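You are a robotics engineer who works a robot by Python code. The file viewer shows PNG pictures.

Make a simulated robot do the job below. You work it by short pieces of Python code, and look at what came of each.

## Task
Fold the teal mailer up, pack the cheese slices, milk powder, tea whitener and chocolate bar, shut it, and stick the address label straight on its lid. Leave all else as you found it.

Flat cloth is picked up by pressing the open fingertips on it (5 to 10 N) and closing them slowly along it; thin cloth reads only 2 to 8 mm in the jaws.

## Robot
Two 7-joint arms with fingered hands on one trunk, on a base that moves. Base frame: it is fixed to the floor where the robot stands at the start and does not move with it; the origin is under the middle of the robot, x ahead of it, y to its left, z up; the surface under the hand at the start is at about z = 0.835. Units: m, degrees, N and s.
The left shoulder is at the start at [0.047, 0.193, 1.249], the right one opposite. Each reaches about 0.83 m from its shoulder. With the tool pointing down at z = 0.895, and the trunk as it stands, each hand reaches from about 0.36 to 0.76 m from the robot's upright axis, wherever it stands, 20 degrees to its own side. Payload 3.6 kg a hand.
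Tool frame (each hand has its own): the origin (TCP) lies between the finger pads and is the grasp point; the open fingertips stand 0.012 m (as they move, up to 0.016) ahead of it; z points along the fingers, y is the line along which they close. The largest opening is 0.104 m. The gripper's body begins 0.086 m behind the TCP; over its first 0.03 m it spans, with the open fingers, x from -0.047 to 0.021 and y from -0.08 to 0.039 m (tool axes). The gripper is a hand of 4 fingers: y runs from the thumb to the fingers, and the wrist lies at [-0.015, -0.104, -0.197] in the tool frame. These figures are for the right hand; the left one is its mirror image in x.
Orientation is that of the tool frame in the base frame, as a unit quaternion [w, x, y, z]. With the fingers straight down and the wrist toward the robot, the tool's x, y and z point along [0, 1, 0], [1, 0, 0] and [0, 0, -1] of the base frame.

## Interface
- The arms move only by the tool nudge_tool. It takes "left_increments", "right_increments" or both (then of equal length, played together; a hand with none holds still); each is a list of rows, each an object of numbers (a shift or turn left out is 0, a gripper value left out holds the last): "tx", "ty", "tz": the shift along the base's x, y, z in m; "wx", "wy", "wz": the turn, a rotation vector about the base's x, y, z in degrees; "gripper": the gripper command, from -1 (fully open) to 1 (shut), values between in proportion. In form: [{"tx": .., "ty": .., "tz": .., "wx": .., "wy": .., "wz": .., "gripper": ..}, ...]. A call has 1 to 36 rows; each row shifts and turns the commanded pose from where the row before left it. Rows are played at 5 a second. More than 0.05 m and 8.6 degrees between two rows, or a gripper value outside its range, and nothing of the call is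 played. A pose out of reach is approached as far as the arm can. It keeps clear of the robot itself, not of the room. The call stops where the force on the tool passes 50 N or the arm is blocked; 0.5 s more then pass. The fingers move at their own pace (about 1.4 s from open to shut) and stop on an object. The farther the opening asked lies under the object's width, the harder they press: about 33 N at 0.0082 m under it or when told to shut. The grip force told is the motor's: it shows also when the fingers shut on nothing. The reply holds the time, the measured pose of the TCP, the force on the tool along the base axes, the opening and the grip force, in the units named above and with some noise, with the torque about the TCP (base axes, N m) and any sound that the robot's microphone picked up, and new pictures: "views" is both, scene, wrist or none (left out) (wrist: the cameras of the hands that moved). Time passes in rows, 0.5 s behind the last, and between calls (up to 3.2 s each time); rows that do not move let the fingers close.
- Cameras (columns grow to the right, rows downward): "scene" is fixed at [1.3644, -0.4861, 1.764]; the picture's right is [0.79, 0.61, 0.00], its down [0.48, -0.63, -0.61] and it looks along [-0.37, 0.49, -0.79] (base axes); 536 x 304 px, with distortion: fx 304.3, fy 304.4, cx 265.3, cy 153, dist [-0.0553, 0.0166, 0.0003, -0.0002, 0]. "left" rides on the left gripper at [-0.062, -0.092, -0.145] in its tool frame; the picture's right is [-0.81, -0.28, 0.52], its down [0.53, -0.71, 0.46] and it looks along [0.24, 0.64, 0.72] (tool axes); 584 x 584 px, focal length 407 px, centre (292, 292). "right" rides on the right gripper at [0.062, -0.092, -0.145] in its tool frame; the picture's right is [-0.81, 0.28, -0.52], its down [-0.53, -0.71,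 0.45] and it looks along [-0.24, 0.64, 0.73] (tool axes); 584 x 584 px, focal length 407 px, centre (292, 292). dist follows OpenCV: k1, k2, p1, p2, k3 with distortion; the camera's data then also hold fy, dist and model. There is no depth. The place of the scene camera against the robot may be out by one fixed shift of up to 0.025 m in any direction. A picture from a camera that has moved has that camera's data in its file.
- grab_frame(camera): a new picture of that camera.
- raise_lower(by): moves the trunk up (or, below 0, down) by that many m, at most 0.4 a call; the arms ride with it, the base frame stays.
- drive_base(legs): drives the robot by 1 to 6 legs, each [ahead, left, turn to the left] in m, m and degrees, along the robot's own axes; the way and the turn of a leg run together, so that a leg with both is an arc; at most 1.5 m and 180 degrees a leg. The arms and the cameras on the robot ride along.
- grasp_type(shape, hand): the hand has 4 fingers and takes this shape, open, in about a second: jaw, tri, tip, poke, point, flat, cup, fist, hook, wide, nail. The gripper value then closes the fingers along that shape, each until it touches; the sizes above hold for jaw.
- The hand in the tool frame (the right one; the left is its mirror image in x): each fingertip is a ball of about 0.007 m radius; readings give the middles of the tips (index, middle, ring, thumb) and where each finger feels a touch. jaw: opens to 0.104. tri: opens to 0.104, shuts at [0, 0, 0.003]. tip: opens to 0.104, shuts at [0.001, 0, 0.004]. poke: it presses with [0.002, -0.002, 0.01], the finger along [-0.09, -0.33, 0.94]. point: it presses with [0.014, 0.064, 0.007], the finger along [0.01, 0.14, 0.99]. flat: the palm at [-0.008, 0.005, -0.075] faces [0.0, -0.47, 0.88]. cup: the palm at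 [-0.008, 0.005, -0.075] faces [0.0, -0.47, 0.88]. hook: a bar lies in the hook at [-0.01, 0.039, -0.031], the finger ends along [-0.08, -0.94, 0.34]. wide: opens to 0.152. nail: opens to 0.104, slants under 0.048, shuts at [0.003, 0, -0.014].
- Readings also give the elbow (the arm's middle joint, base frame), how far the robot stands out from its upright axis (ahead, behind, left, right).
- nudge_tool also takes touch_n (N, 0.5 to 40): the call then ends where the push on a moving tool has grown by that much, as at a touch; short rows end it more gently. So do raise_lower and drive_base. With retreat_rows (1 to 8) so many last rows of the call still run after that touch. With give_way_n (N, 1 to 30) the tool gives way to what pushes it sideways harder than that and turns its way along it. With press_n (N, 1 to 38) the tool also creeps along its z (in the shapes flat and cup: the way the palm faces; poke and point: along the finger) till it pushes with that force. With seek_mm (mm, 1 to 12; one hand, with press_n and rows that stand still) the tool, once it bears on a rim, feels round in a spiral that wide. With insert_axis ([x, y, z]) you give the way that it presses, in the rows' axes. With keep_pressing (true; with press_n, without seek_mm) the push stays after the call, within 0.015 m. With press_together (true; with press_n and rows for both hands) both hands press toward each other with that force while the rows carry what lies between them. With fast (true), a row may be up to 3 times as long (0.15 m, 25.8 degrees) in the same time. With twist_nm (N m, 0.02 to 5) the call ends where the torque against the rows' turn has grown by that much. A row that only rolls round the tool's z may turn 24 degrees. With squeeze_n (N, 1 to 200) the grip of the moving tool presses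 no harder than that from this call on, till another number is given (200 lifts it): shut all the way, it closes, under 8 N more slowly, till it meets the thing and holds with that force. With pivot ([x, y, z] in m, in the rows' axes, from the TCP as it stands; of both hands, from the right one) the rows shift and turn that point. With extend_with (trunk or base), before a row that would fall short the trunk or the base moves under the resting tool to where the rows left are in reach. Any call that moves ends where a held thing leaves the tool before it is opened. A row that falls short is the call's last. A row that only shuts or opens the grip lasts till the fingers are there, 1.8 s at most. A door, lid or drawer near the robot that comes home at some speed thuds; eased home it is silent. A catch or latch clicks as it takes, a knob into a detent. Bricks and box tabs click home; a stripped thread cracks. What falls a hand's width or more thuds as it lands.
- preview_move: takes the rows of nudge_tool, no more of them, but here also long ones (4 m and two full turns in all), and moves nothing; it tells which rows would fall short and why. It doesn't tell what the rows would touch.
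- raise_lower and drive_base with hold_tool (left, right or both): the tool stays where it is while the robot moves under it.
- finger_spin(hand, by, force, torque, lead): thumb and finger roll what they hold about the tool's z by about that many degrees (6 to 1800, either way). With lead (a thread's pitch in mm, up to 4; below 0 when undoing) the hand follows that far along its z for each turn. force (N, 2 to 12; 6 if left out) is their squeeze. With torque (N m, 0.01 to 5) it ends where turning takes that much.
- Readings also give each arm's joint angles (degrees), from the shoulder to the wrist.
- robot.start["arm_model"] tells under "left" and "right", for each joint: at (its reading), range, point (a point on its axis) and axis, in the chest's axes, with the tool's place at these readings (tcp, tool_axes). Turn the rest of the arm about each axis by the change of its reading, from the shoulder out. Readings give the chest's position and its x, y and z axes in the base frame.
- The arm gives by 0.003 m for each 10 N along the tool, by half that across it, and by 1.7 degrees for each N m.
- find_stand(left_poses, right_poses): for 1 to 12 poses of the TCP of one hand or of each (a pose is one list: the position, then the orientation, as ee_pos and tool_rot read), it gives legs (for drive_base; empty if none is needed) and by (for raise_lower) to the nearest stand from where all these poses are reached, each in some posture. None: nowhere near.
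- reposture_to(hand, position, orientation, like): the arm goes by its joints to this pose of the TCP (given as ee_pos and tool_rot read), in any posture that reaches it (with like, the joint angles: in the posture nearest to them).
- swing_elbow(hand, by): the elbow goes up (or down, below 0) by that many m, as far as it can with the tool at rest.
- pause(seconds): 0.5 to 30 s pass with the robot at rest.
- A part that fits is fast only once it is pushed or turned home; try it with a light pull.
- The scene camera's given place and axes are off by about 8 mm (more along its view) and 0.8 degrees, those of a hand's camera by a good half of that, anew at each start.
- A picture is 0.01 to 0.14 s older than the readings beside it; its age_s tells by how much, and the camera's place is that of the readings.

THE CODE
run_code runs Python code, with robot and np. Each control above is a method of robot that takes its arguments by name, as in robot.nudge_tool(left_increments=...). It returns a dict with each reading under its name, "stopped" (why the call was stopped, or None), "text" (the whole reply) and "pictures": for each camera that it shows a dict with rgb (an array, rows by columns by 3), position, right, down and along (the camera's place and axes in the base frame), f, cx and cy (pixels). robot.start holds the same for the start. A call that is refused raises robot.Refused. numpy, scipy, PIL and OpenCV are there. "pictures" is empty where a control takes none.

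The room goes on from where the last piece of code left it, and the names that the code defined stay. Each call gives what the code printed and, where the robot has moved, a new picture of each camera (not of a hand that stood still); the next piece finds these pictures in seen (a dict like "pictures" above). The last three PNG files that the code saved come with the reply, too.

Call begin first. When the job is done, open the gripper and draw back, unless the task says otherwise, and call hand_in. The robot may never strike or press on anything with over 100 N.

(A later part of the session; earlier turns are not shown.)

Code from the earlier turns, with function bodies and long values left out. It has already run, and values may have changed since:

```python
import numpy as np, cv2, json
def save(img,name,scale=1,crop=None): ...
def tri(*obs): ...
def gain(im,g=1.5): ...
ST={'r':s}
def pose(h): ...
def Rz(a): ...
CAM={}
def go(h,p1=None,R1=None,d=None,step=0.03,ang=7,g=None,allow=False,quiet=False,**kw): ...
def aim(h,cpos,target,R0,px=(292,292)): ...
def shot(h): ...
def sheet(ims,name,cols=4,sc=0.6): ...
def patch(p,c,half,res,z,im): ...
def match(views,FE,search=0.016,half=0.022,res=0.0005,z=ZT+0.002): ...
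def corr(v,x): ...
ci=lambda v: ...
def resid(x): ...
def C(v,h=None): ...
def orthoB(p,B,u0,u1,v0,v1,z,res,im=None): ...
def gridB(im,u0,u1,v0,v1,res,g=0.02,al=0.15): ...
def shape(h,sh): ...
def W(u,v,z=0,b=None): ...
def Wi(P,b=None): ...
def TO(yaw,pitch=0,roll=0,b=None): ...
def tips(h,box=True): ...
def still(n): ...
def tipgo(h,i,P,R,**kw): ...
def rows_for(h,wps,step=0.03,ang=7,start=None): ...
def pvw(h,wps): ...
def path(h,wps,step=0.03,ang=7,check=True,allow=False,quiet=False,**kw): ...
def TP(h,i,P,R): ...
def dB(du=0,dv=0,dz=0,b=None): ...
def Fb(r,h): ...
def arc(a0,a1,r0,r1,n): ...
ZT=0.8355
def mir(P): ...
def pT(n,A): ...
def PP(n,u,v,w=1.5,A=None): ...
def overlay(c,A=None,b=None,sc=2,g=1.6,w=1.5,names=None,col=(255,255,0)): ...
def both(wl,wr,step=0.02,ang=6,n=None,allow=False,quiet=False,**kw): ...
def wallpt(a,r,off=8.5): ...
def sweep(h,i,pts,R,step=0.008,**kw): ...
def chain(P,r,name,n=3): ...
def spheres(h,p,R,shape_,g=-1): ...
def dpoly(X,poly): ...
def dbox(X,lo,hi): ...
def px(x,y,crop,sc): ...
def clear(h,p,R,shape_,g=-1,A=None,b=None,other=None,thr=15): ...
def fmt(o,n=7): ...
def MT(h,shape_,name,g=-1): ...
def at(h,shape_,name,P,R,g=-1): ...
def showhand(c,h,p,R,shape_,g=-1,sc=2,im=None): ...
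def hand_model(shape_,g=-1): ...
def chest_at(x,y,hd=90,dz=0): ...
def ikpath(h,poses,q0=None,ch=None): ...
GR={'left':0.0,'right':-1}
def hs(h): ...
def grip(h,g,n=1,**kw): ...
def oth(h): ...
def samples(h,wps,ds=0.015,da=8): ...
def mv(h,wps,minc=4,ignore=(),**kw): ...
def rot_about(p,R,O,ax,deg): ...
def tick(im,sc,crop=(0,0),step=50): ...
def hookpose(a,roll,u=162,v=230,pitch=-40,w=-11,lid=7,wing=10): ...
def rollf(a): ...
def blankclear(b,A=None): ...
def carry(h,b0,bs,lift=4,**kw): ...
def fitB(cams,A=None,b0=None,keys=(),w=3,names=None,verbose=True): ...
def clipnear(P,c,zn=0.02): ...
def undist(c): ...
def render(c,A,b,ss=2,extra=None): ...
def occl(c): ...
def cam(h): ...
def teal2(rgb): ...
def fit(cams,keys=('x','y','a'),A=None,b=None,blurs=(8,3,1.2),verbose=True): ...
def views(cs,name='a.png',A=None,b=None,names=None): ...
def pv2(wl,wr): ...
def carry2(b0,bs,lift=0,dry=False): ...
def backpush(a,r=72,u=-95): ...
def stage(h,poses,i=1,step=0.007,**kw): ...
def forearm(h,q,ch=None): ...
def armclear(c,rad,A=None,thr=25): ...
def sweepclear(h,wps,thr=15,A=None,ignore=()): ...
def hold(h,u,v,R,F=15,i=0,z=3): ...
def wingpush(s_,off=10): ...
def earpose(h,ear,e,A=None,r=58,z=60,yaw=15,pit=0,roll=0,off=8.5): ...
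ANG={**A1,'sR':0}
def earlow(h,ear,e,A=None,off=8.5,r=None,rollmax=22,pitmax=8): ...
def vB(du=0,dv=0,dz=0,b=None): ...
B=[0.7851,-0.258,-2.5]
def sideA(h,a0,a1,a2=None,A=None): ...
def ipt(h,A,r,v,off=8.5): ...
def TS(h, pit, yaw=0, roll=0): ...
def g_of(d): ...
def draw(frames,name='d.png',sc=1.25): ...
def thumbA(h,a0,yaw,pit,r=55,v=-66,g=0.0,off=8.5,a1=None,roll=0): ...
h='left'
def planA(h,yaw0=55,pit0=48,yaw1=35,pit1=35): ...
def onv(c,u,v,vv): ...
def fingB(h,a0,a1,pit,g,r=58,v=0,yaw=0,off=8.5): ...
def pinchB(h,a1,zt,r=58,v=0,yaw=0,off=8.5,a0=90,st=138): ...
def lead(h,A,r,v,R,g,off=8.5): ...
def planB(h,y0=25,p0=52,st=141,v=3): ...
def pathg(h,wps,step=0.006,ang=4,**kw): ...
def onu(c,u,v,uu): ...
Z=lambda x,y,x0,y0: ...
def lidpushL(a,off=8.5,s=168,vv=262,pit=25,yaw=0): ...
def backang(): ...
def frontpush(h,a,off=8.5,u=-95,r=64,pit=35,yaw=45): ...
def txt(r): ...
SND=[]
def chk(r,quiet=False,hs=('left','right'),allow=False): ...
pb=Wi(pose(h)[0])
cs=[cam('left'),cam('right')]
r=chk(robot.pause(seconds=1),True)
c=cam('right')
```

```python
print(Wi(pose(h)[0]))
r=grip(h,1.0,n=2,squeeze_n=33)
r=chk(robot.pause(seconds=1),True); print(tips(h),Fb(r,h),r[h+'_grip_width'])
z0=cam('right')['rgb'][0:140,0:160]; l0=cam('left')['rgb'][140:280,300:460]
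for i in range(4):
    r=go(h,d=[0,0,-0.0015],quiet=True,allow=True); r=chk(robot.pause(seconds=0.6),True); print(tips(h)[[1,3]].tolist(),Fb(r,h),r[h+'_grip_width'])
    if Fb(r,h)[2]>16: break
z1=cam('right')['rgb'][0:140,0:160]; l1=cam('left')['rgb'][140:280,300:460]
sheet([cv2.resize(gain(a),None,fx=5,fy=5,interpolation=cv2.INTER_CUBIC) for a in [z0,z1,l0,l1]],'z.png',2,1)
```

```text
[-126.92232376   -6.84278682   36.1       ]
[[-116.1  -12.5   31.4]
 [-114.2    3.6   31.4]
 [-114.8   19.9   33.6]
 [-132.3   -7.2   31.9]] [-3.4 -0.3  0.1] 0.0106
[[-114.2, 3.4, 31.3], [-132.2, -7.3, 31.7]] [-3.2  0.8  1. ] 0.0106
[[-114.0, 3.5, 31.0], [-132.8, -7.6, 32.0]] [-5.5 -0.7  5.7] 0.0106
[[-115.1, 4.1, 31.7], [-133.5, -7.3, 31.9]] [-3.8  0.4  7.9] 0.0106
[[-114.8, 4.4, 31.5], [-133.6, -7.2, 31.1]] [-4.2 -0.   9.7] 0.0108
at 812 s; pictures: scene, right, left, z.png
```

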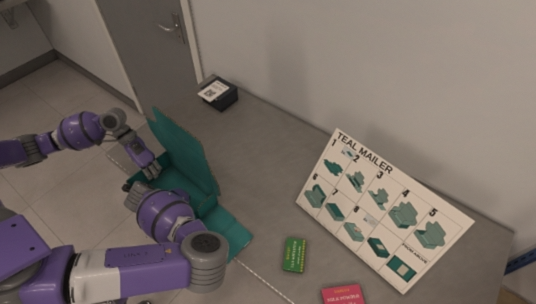

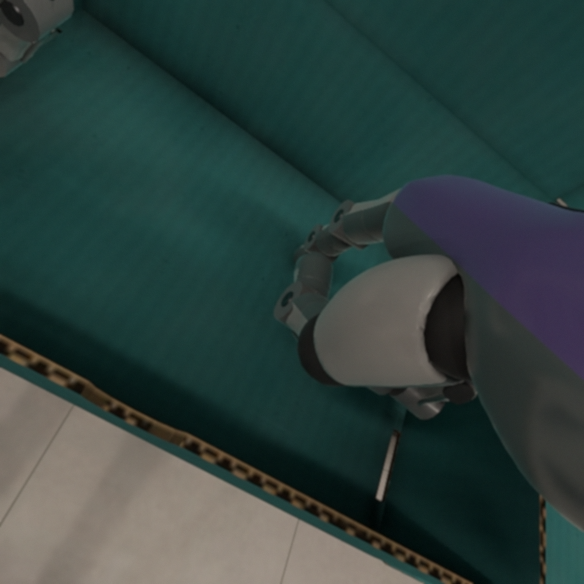

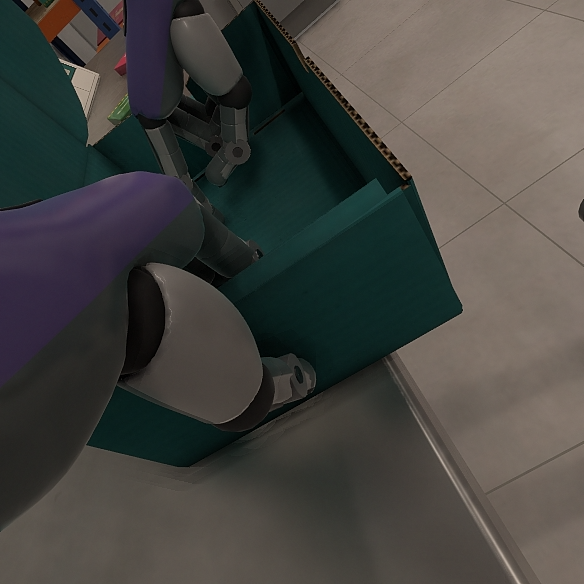

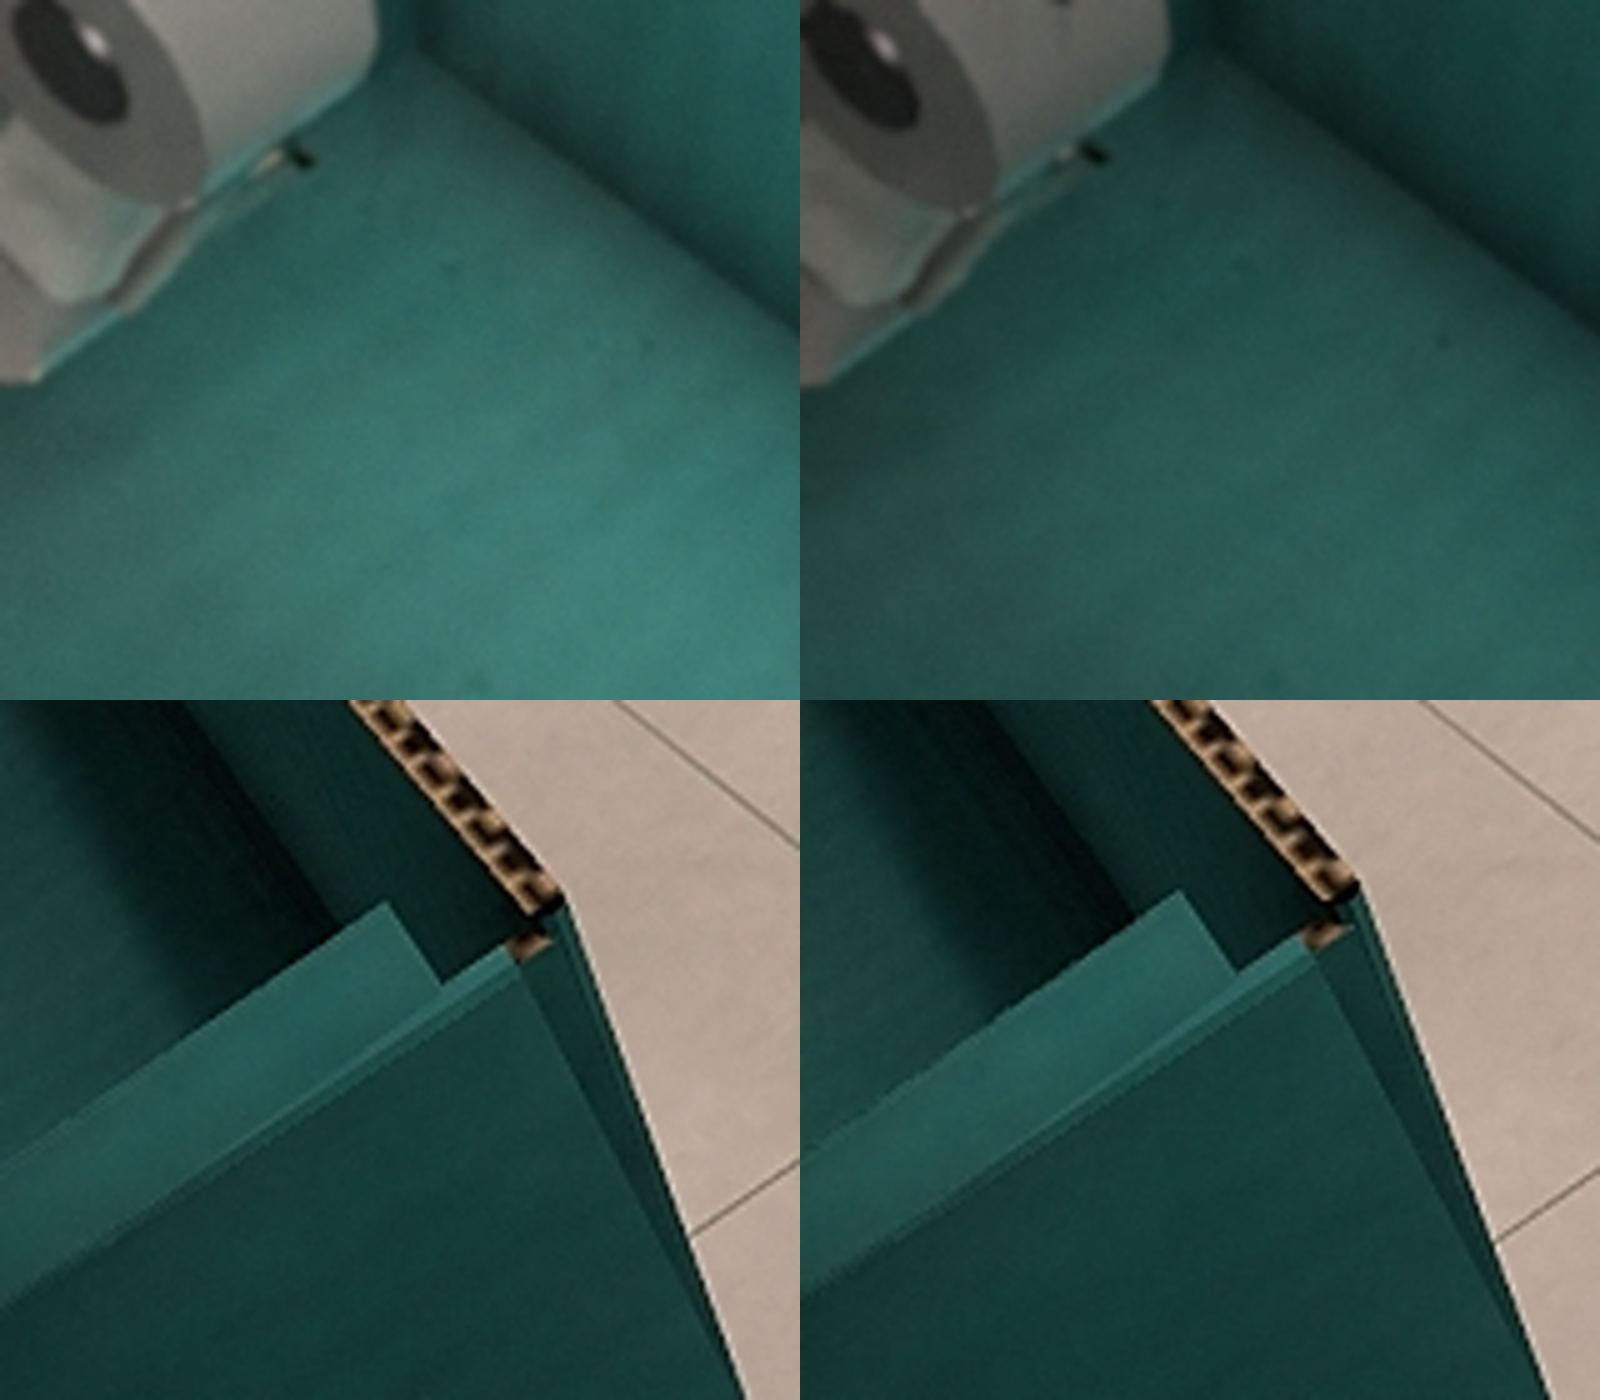

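```python
ANG.update(sL=90,tL=90,iL=90,front=87)
go('right',d=[0,0,0.015],step=0.005,quiet=True)
p,R=pose('right')
for cp,pxl in [((70,-45,190),(150,230)),((60,-60,170),(130,260)),((90,-30,170),(150,230)),((60,-40,200),(200,200))]:
    for R0 in [TO(130,10)]:
        po=aim('right',W(*cp),W(-122,-42,3),R0,pxl)
        print(cp,np.round(Wi(po[0])),np.round(po[1].T@Rz(B[2]),2)[1:].tolist(),fmt(clear('right',*po,'point',-1,other=hs('left'),thr=30),5),pvw('right',[(p+[0,0,0.08],R),po])[:60])
```

```text
(70, -45, 190) [-4. 15. 35.] [[-0.86, 0.51, 0.01], [-0.17, -0.27, -0.95]] -9:lid/palm -4:lid/ring 2:back/ring 3:back/palm 10:wR/wrist every row is in reach
(60, -60, 170) [-23.  17.  27.] [[-0.81, 0.57, 0.13], [-0.29, -0.18, -0.94]] -5:lid/palm 0:lid/ring 2:back/palm 4:back/ring 14:other/index every row is in reach
(90, -30, 170) [-4. 22. 22.] [[-0.88, 0.46, 0.1], [-0.26, -0.3, -0.92]] -15:lid/palm -15:wR/wrist -12:back/palm -8:lid/ring -7:back/ring every row is in reach
(60, -40, 200) [ 1. -2. 32.] [[-0.9, 0.42, -0.14], [-0.03, -0.36, -0.93]] 2:lid/palm 4:back/palm 5:lid/wrist 6:wR/wrist 7:lid/ring every row is in reach
at 814 s; pictures: scene, right
```

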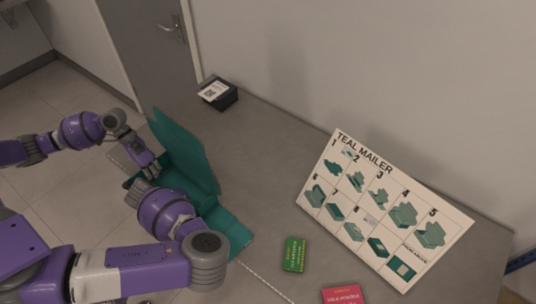

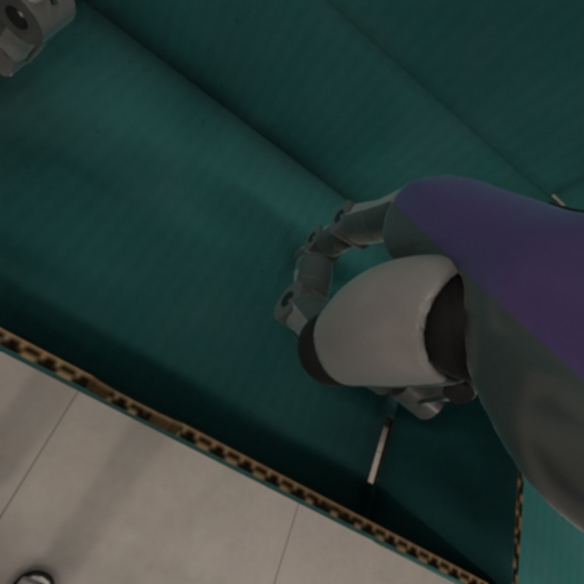

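```python
def campx(h,p,R,P):
    cp,cR=CAM[h]; X=(np.atleast_2d(P)-(p+R@cp))@(R@cR); return X[:,:2]/X[:,2:]*406.8+292,X[:,2]
def freepx(h,q):
    x,y=q; x=x if h=='right' else 584-x
    return 15<x<570 and 15<y<570 and (x<255 or y<160 or (y>440 and x<430))
rng=np.random.default_rng(1); best=[]
T=np.array([W(-122,-42,3),W(-124,-70,84),W(-122,-70,3)])
for i in range(4000):
    R=TO(rng.uniform(95,175),rng.uniform(-15,35),rng.uniform(-20,20)); p=W(rng.uniform(-50,70),rng.uniform(-50,20),rng.uniform(25,110))
    q,zz=campx('right',p,R,T)
    if not all(freepx('right',a) for a in q) or zz.min()<0: continue
    cb=Wi(p+R@CAM['right'][0])
    if cb[1]<-95: continue
    best.append((np.linalg.norm(cb-[-122,-42,3])+0.8*cb[2],p,R,cb,q))
best.sort(key=lambda a:a[0]); n=0; good=[]
for sc,p,R,cb,q in best[:400]:
    o_=clear('right',p,R,'point',-1,other=hs('left'),thr=14)
    if not o_:
        good.append((p,R)); print(round(sc),np.round(Wi(p)),np.round(cb),np.round(q).tolist()); n+=1
        if n>=4: break
p,R=pose('right')
for po in good: print(fmt(sweepclear('right',[(p+[0,0,0.03],R),po],20)),pvw('right',[(p+[0,0,0.03],R),po])[:80])
```

```text
377 [ 9. 14. 33.] [131. -91. 118.] [[164.0, 220.0], [194.0, 81.0], [123.0, 196.0]]
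386 [-1.  9. 37.] [112. -92. 139.] [[144.0, 251.0], [139.0, 107.0], [97.0, 238.0]]
391 [18. 12. 39.] [157. -81. 112.] [[171.0, 242.0], [202.0, 117.0], [134.0, 219.0]]
393 [ 6. 14. 26.] [126. -67. 137.] [[204.0, 205.0], [228.0, 64.0], [165.0, 182.0]]
12:base/index_tip 15:table/index_tip every row is in reach
12:base/index_tip 15:table/index_tip 19:other/index_tip every row is in reach
12:base/index_tip 15:table/index_tip every row is in reach
12:base/index_tip 15:table/index_tip 15:wR/wrist every row is in reach
at 814 s; pictures: scene
```

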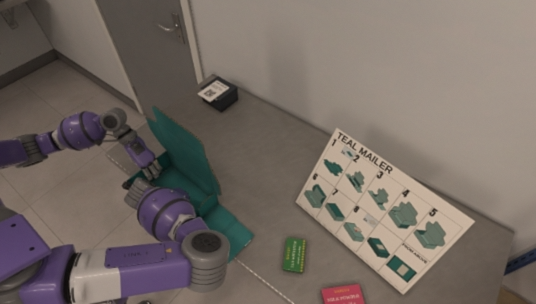

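```python
mv('right',[(p+[0,0,0.03],R),good[3]],step=0.015)
def stack(h,n=4):
    cs_=[cam(h) for i in range(n)]; c=cs_[0].copy(); c['rgb']=np.mean([x['rgb'].astype(float) for x in cs_],0).round().astype(np.uint8); return c
c=stack('right')
save(gain(c['rgb'][20:270,100:350]),'z.png',6)
```

```text
right clear: 12:base/index_tip 15:table/index_tip 15:wR/wrist 23:efR/ring 23:lid/palm 24:front/thumb
at 818 s; pictures: scene, right, z.png
```

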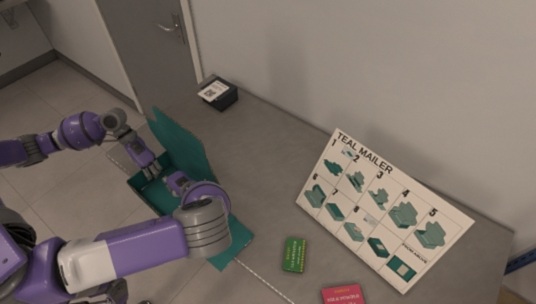

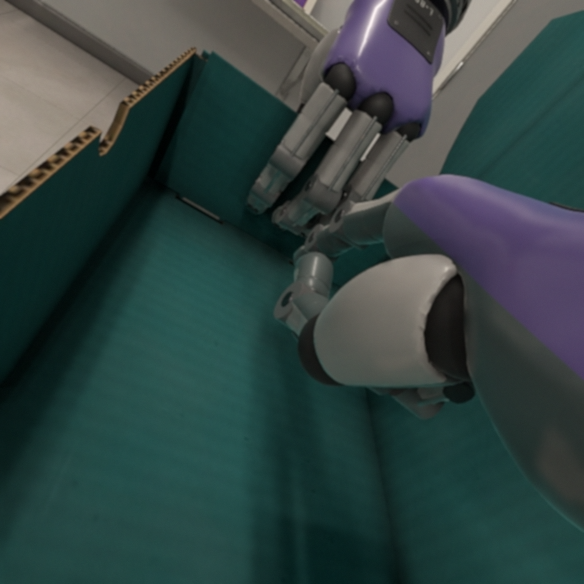

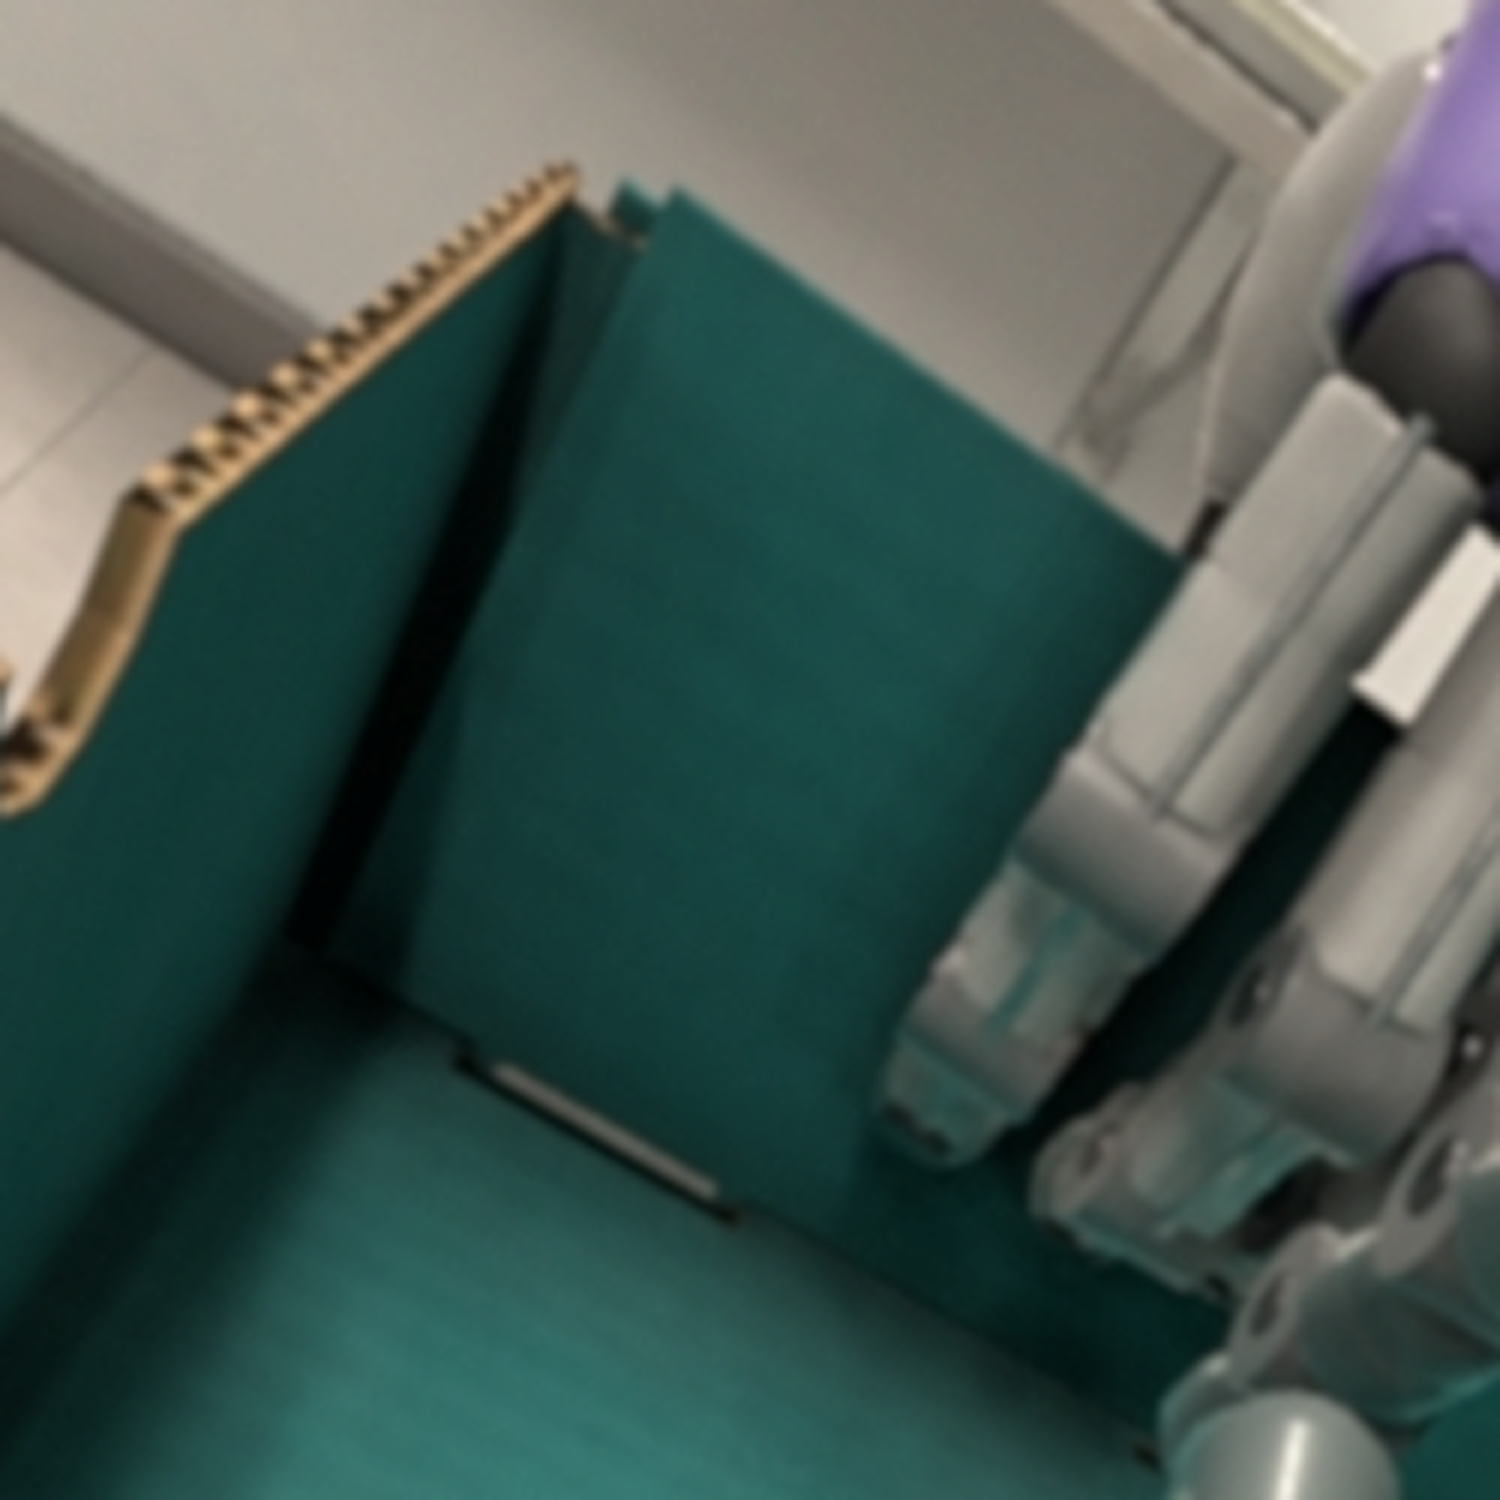

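```python
res=[]
p,R=pose('right')
for yaw in [100,120,140,160]:
    for pit in [0,10,20]:
        for roll in [0,12,-12]:
            Rr=TO(yaw,pit,roll); po=at('right','point','index',W(-123,-46,94),Rr)
            o_=[x for x in clear('right',*po,'point',-1,other=hs('left'),thr=40) if not (x[2].startswith('index') and x[1] in('tL','iL','sL','efL','ebL'))]
            res.append((o_[0][0] if o_ else 40,yaw,pit,roll,fmt(o_,3),po))
res.sort(key=lambda a:-a[0])
for a in res[:10]: print(a[:5],pvw('right',[(p+[0,0,0.09],R),(a[5][0]+vB(30,-10,25),a[5][1]),a[5]])[:70])
```

```text
(19, 100, 10, -12, '19:front/thumb 19:other/index 20:sL/thumb') every row is in reach
(18, 100, 10, 0, '18:other/index 19:front/thumb 22:tL/thumb') every row is in reach
(18, 100, 10, 12, '18:other/index 19:front/thumb 22:tL/thumb') every row is in reach
(17, 120, 10, 0, '17:front/thumb 17:other/index 24:other/index_tip') every row is in reach
(16, 120, 0, -12, '16:other/index 24:other/index_tip 25:front/thumb') every row is in reach
(16, 120, 10, -12, '16:front/thumb 19:other/index 23:tL/thumb') every row is in reach
(16, 140, 0, -12, '16:other/index 24:front/thumb 24:other/index_tip') every row is in reach
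(15, 100, 0, -12, '15:other/index 24:other/index_tip 26:front/thumb') every row is in reach
(15, 120, 10, 12, '15:other/index 16:front/thumb 24:front/middle') every row is in reach
(15, 140, 10, 0, '15:other/index 16:front/thumb 24:other/middle') every row is in reach
at 818 s; pictures: scene
```

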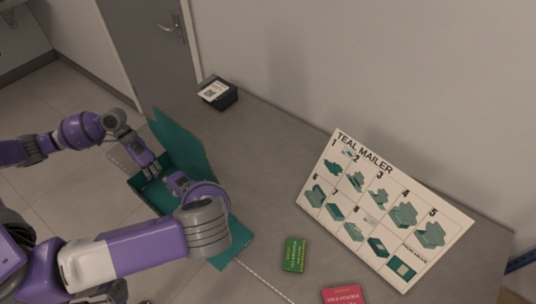

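```python
cl=cam('left')
Pc=tri((cl,376.4,178),(c,212.5,50.8)); print(Pc, Wi(Pc[0] if isinstance(Pc,tuple) else Pc))
Rr=TO(103,8,0)
po=at('right','point','index',W(-122,-44,108),Rr)
mv('right',[(p+[0,0,0.10],R),(po[0]+vB(40,-10,20),Rr),po],step=0.02)
print(tips('right')[0])
cs=[cam('left'),cam('right')]; views(cs,'v.png',ANG,B)
```

```text
(array([ 0.66083518, -0.32574879,  0.92232577]), [array([ 6.2, -5.5]), array([3.8, 3.7])]) [-121.1913828   -73.1046591    86.82576658]
right clear: 7:other/index_tip 14:wR/wrist 16:iL/index_tip 16:tL/index_tip 17:sL/index_tip 20:efL/index_tip 21:lid/palm
[-122.   -43.2  107.2]
at 822 s; pictures: scene, right, v.png
```

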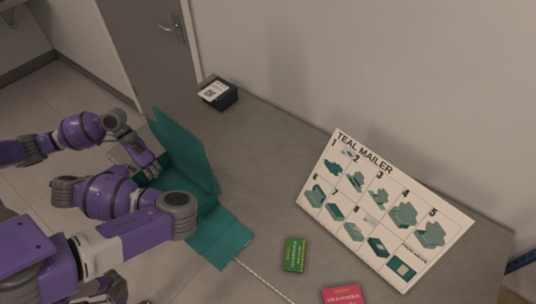

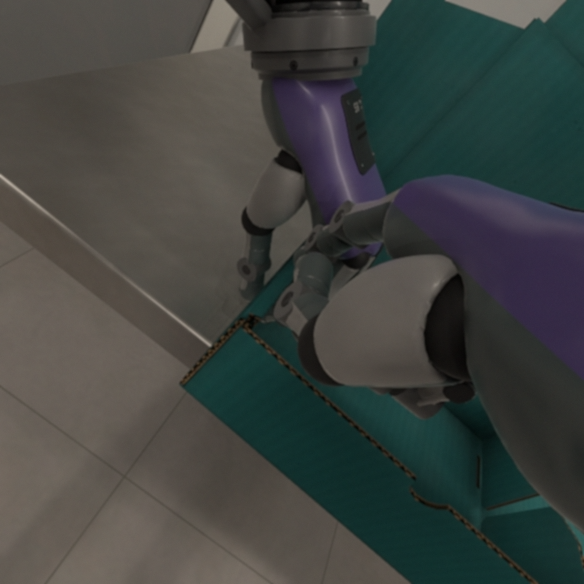

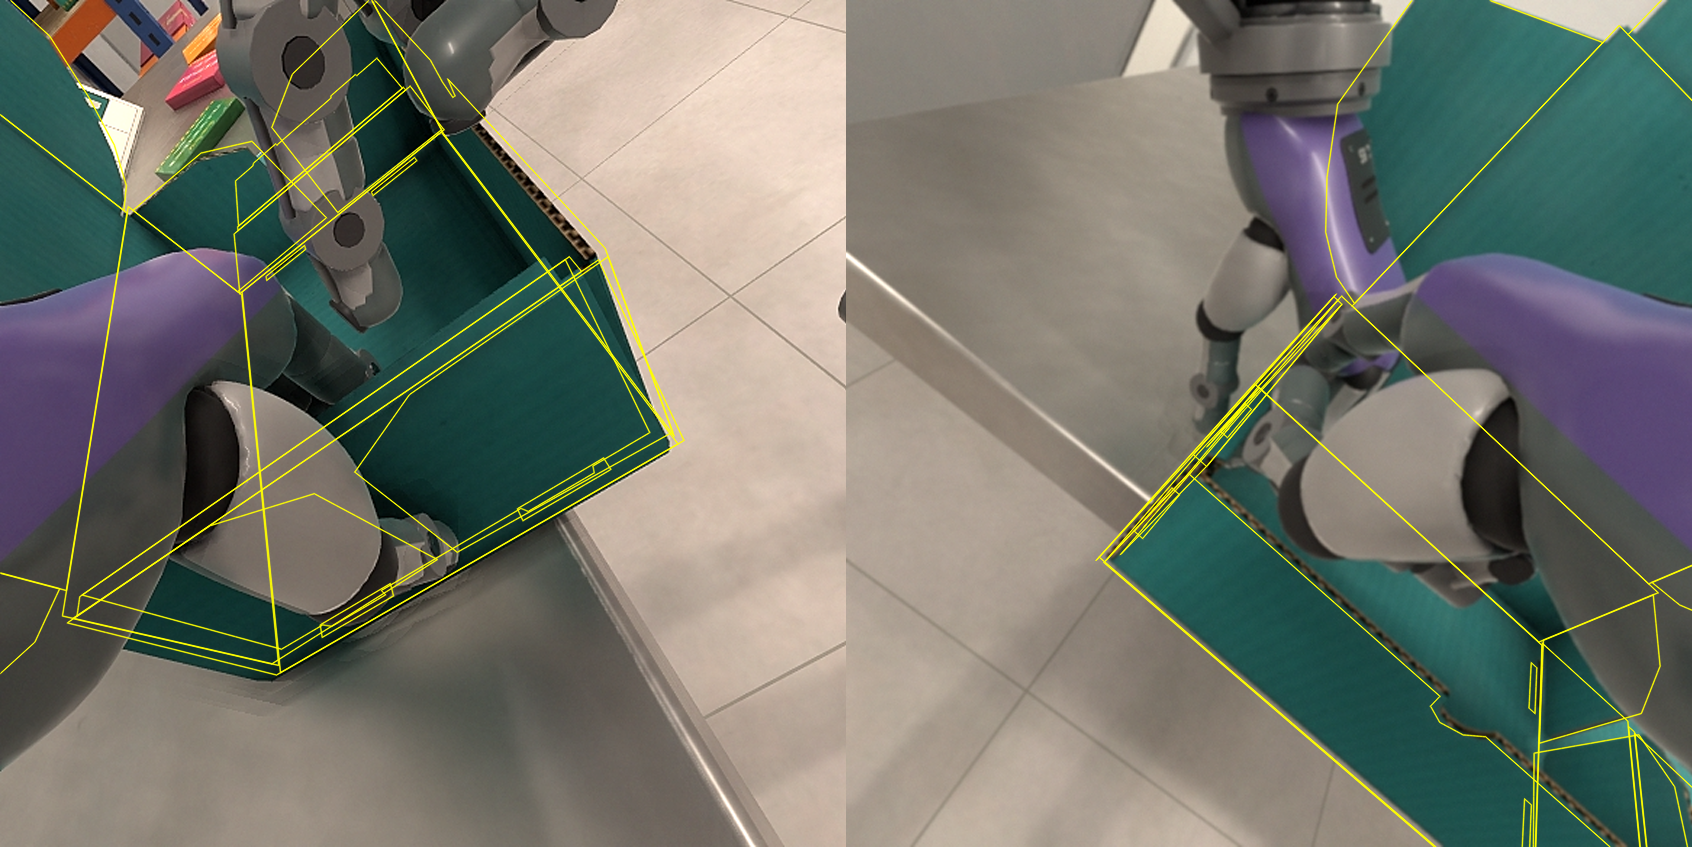

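```python
r=go('right',d=vB(-0.7,0,-18),step=0.003,touch_n=2.0,allow=True,quiet=True); print(tips('right')[0])
for F in [10,18,26]:
    r=chk(robot.nudge_tool(right_increments=still(8),press_n=F,keep_pressing=True,insert_axis=[0,0,-1]),True,allow=True)
    print(F,tips('right')[0],Fb(r,'right'),'L',Fb(r,'left'),r['left_grip_width'],tips('left')[1])
    if SND: break
cl=cam('left'); save(gain(cl['rgb'][100:340,220:480]),'z.png',5)
```

```text
R p [ 0.6861 -0.3554  0.9192] F [0.3, -0.3, 1.8] T [0.11, 0.05, 0.02] w 0.0 gf 0.2 J [82.2, 13.2, -103.8, 131.9, 12.6, -107.1, 101.7]
STOPPED: stopped in row 7 (right hand): the force on the tool changed by as much as was asked; the commanded pose now lies on the row's line, as far along as the tool got
  > left_touch: [[-0.0057, 0.0099, 0.002], [0.011, 0.0096, 0.0019], [0.0267, 0.0092, -0.001], [-0.001, -0.0001, 0.0015]]
  > right_touch: [[0.0127, 0.061, 0.0059], -, -, -]
  > right joints allow a turn about the tool's z of: [10.0, -100.0]
  > stops so far: 1
  > stopped in row 7 (right hand): the force on the tool changed by as much as was asked; the commanded pose now lies on the row's line, as far along as the tool got
[-122.7  -44.7   93. ]
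10 [-124.3  -43.3   90.1] [-0.2 -1.7  6.4] L [-0.9  1.3  0.8] 0.0106 [-113.5    4.4   33.2]
18 [-125.8  -41.3   87.5] [-2.  -2.5 14.6] L [-1.   2.4  0.7] 0.0107 [-113.4    4.2   33.2]
26 [-123.3  -47.3   60. ] [-3.  -2.6 13. ] L [ 2.4 -1.3  2.8] 0.0111 [-116.1    0.8   36.3]
at 830 s; pictures: scene, right, z.png
```

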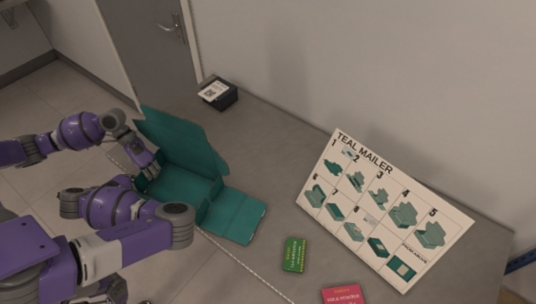

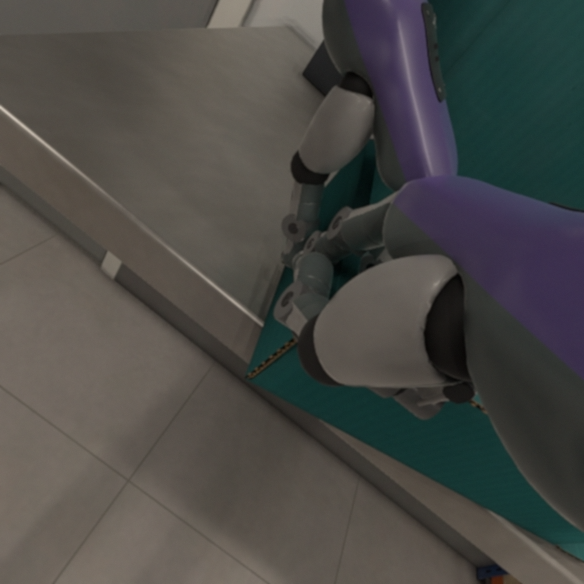

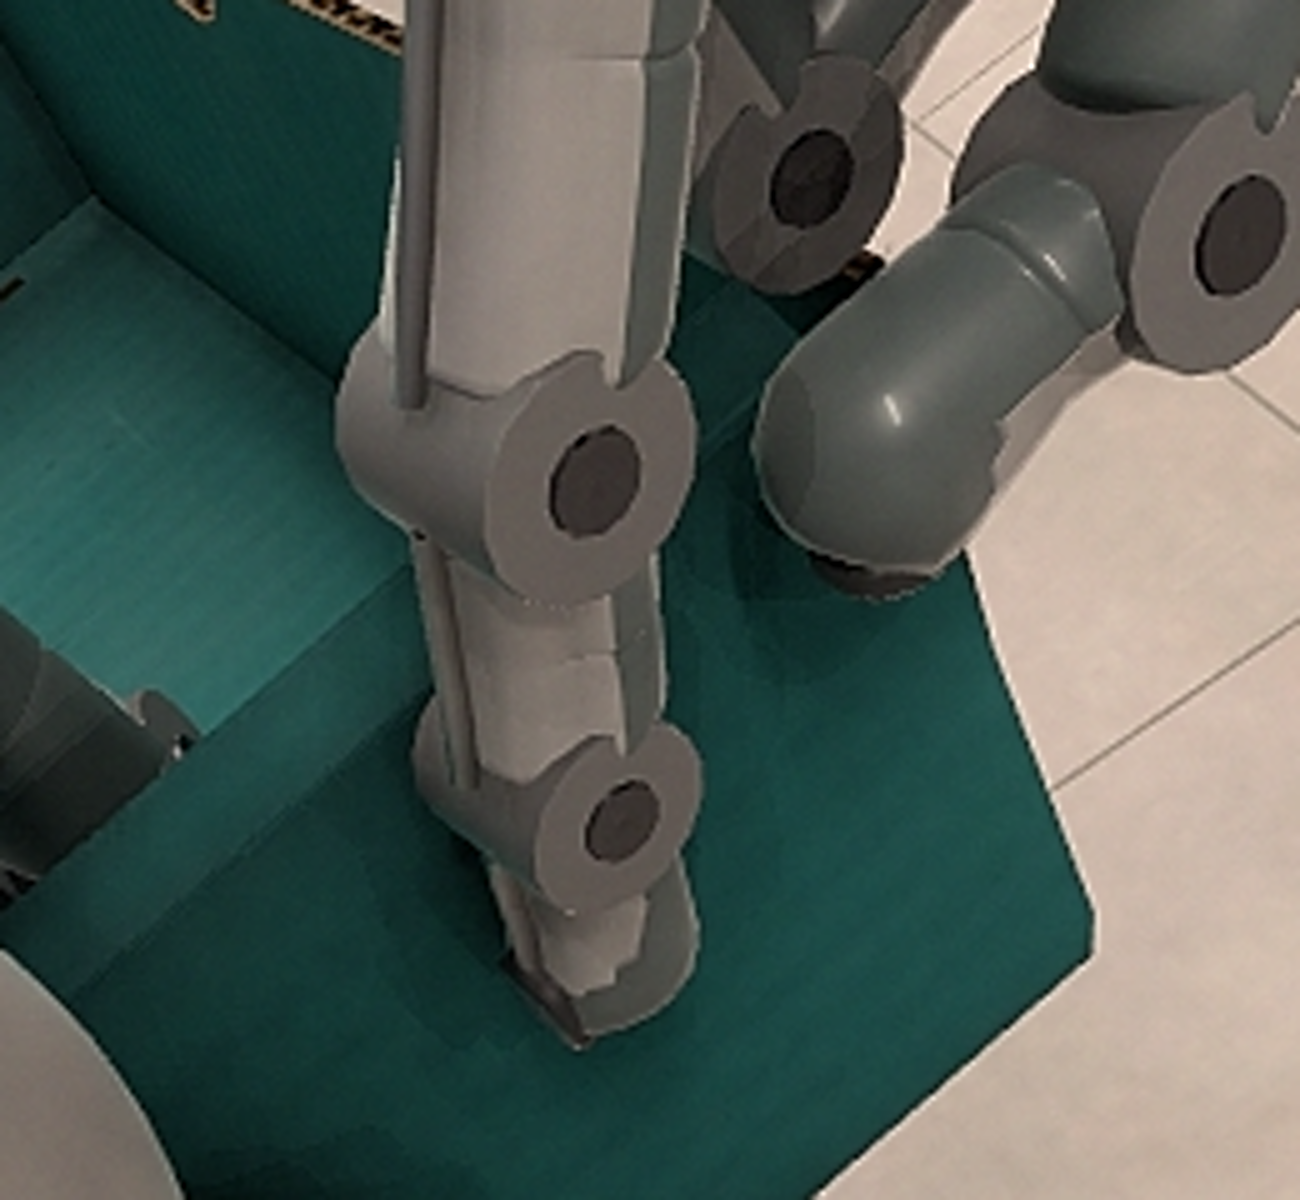

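```python
print(ST['r']['right_touch'],tips('right'))
r=go('right',d=[0,0,0.02],step=0.004,quiet=True,allow=True); print(Fb(r,'right'),Fb(r,'left'))
r=go('right',d=[0,0,0.04],step=0.006,quiet=True,allow=True); r=chk(robot.pause(seconds=0.6),True); print(Fb(r,'right'),Fb(r,'left'),r['left_grip_width'],tips('right')[0],tips('left'))
cs=[cam('left'),cam('right'),cam('scene')]; views(cs,'v.png',ANG,B)
```

```text
[[0.0053, 0.058, -0.0193], [-0.0108, 0.0196, -0.0229], None, None] [[-123.3  -47.3   60. ]
 [ -82.6 -119.1  108.2]
 [ -68.2 -117.5  111.7]
 [-120.3  -82.8   82.1]]
[-0.3 -0.5 -0.5] [0.2 0.5 0.1]
[ 0.2  0.1 -0.1] [-0.6  0.7  2.2] 0.0112 [-122.5  -45.1  108.5] [[-112.7   -9.6   30.6]
 [-115.5    5.6   31.5]
 [-119.1   21.9   34.7]
 [-131.3   -6.3   31.2]]
at 835 s; pictures: scene, right, left, v.png
```

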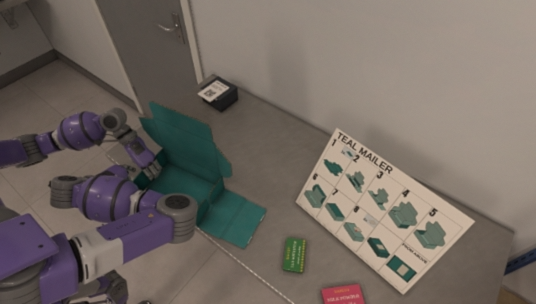

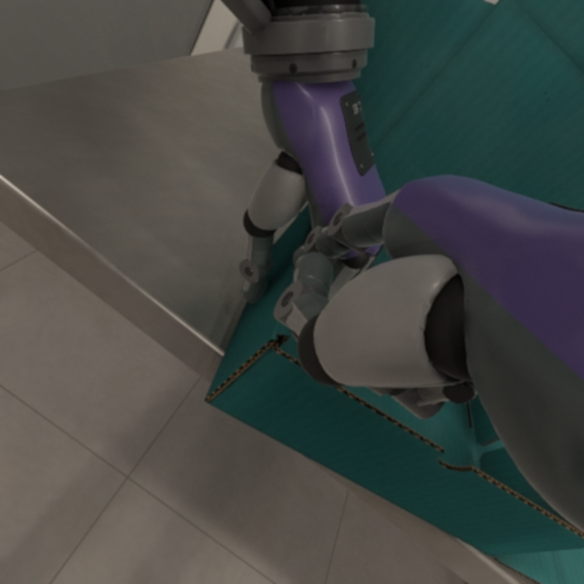

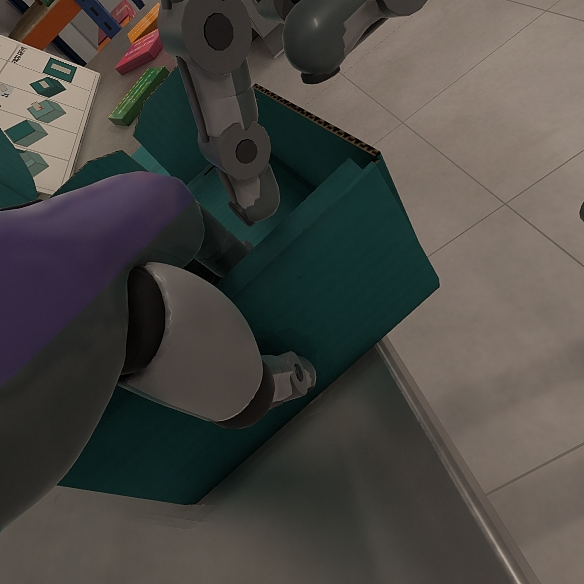

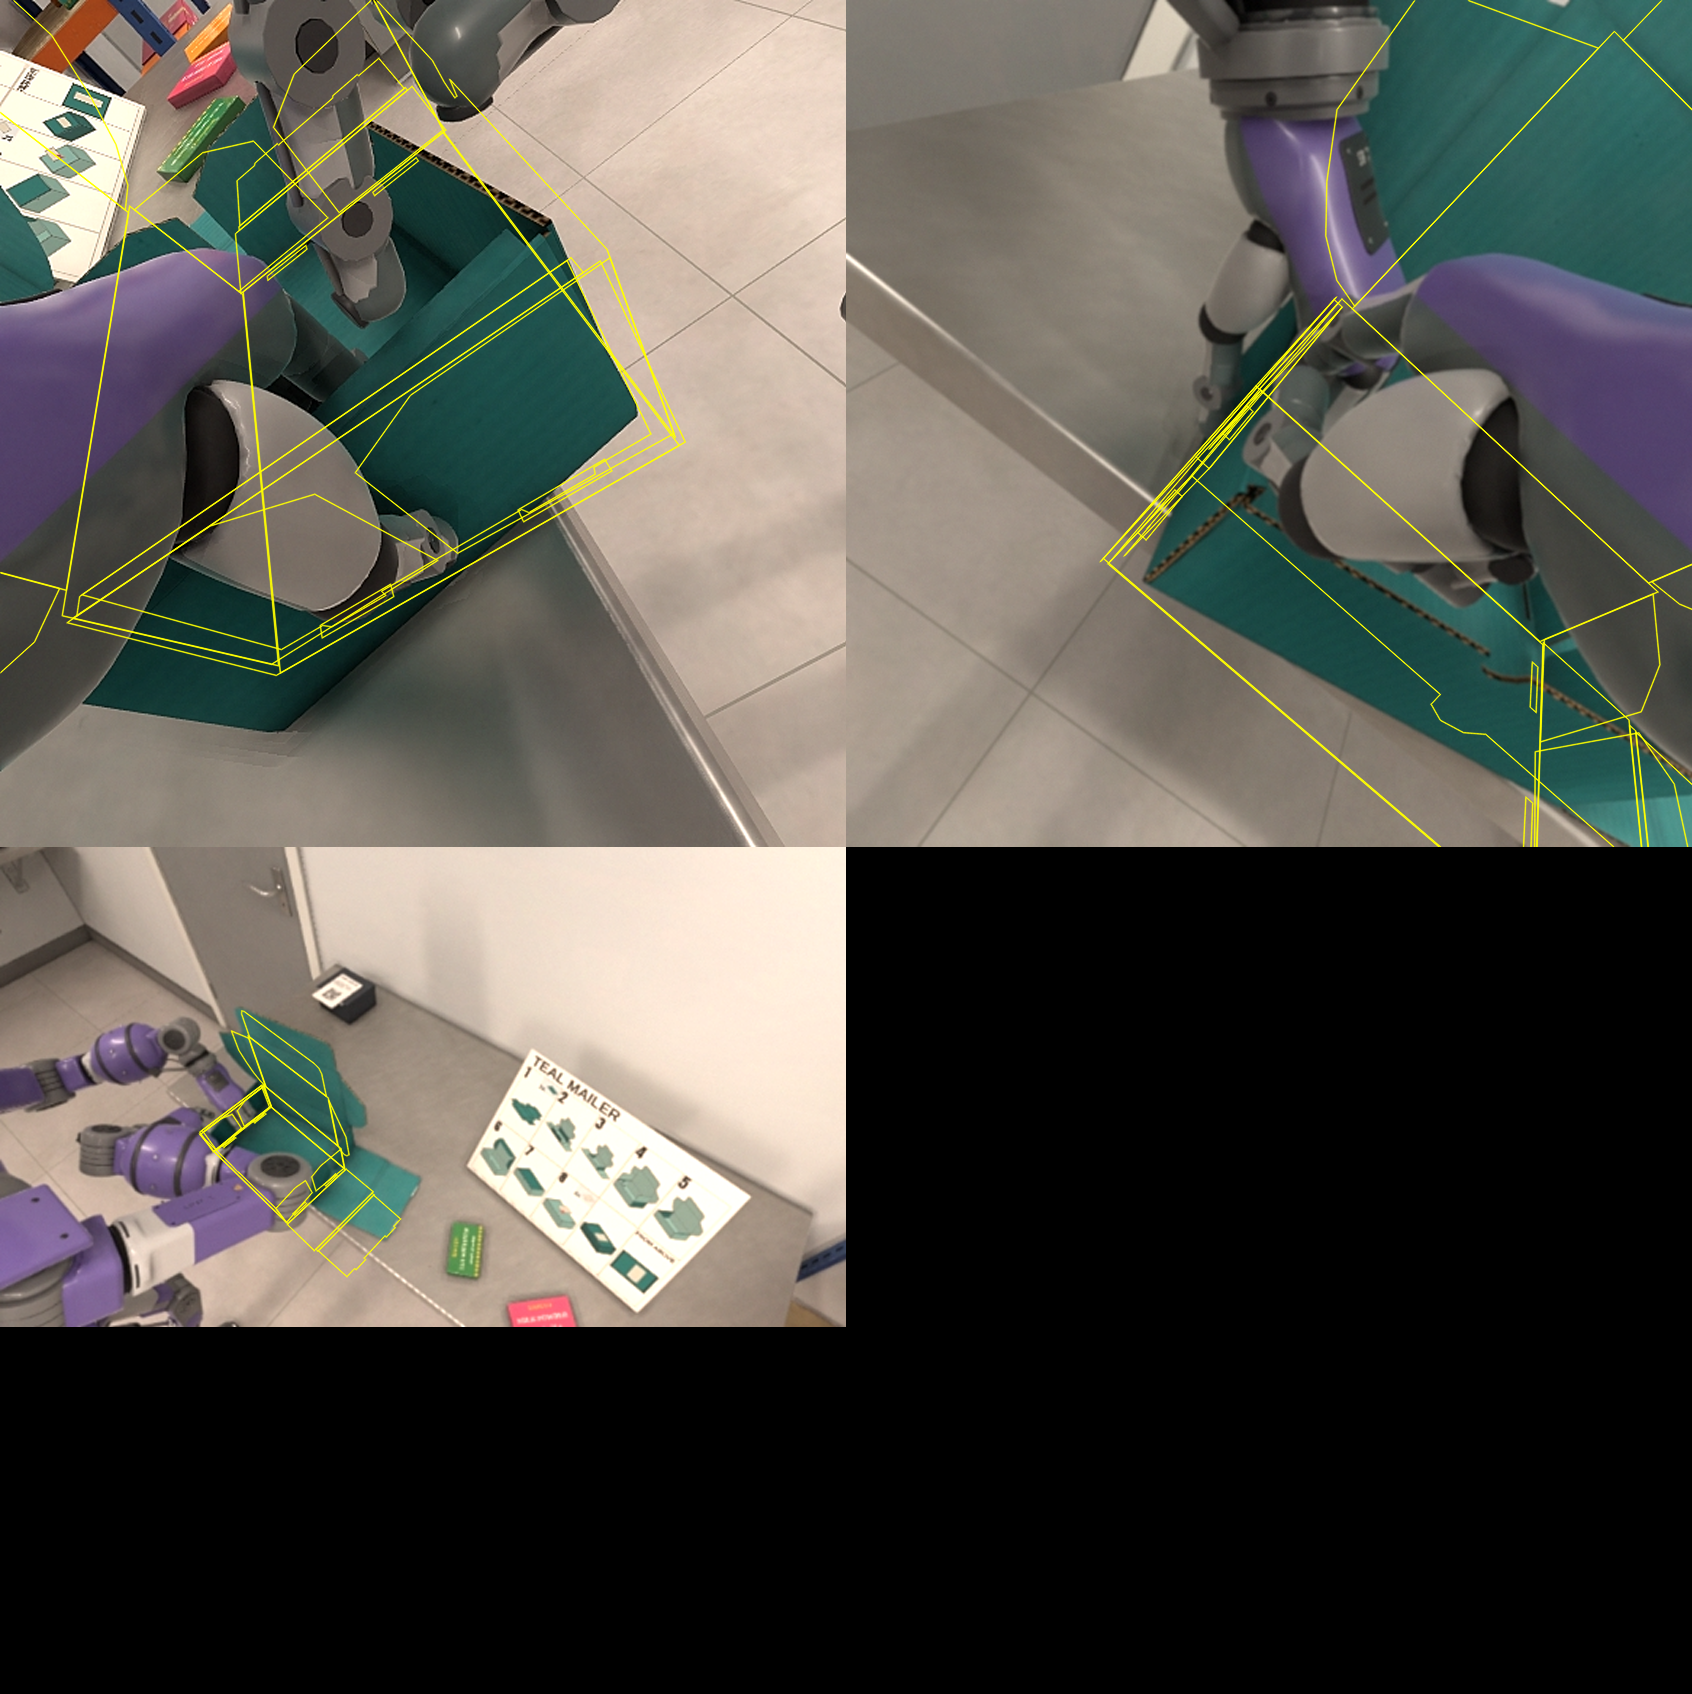

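```python
B_old=list(B)
O=W(-123,0,0); d=Rz(12)@(np.array([B[0],B[1],ZT])-O)+O
b0=[d[0],d[1],B[2]+12]
B=b0
p,R=pose('right')
mv('right',[(p+[0,0,0.03],R),(W(30,-75,170),TO(100,0))],step=0.02,minc=0)
cs=[cam('left'),cam('right')]
A,b=fit(cs,['x','y','a'],ANG,B,blurs=(8,4,2,1.2))
A,b=fit(cs,['x','y','a','back','front','ebR','efR'],A,b,blurs=(2,1.2))
views(cs+[cam('scene')],'v.png',A,b)
for c_,r_,n_ in hand_model('flat'):
    if 'tip' in n_: print(n_,c_)
```

```text
right clear: 12:other/index_tip
fit [ 0.7869 -0.2473  0.6626] {'front': 87.0, 'back': 87.5, 'wR': 20.2, 'lid': 0.3, 'efL': 89.5, 'efR': 95.8, 'ebR': 93.4, 'sR': 0.0, 'ebL': 90.4, 'sL': 90.0, 'tL': 90.0, 'iL': 90.0}
fit [ 0.7868 -0.2469  0.3719] {'front': 86.6, 'back': 87.8, 'wR': 20.2, 'lid': 0.3, 'efL': 89.5, 'efR': 92.1, 'ebR': 92.5, 'sR': 0.0, 'ebL': 90.4, 'sL': 90.0, 'tL': 90.0, 'iL': 90.0}
index_tip [ 12.  96. -25.]
middle_tip [-10. 106. -19.]
ring_tip [-32.  99. -24.]
thumb_tip [ 40.  56. -46.]
at 837 s; pictures: scene, right, v.png
```

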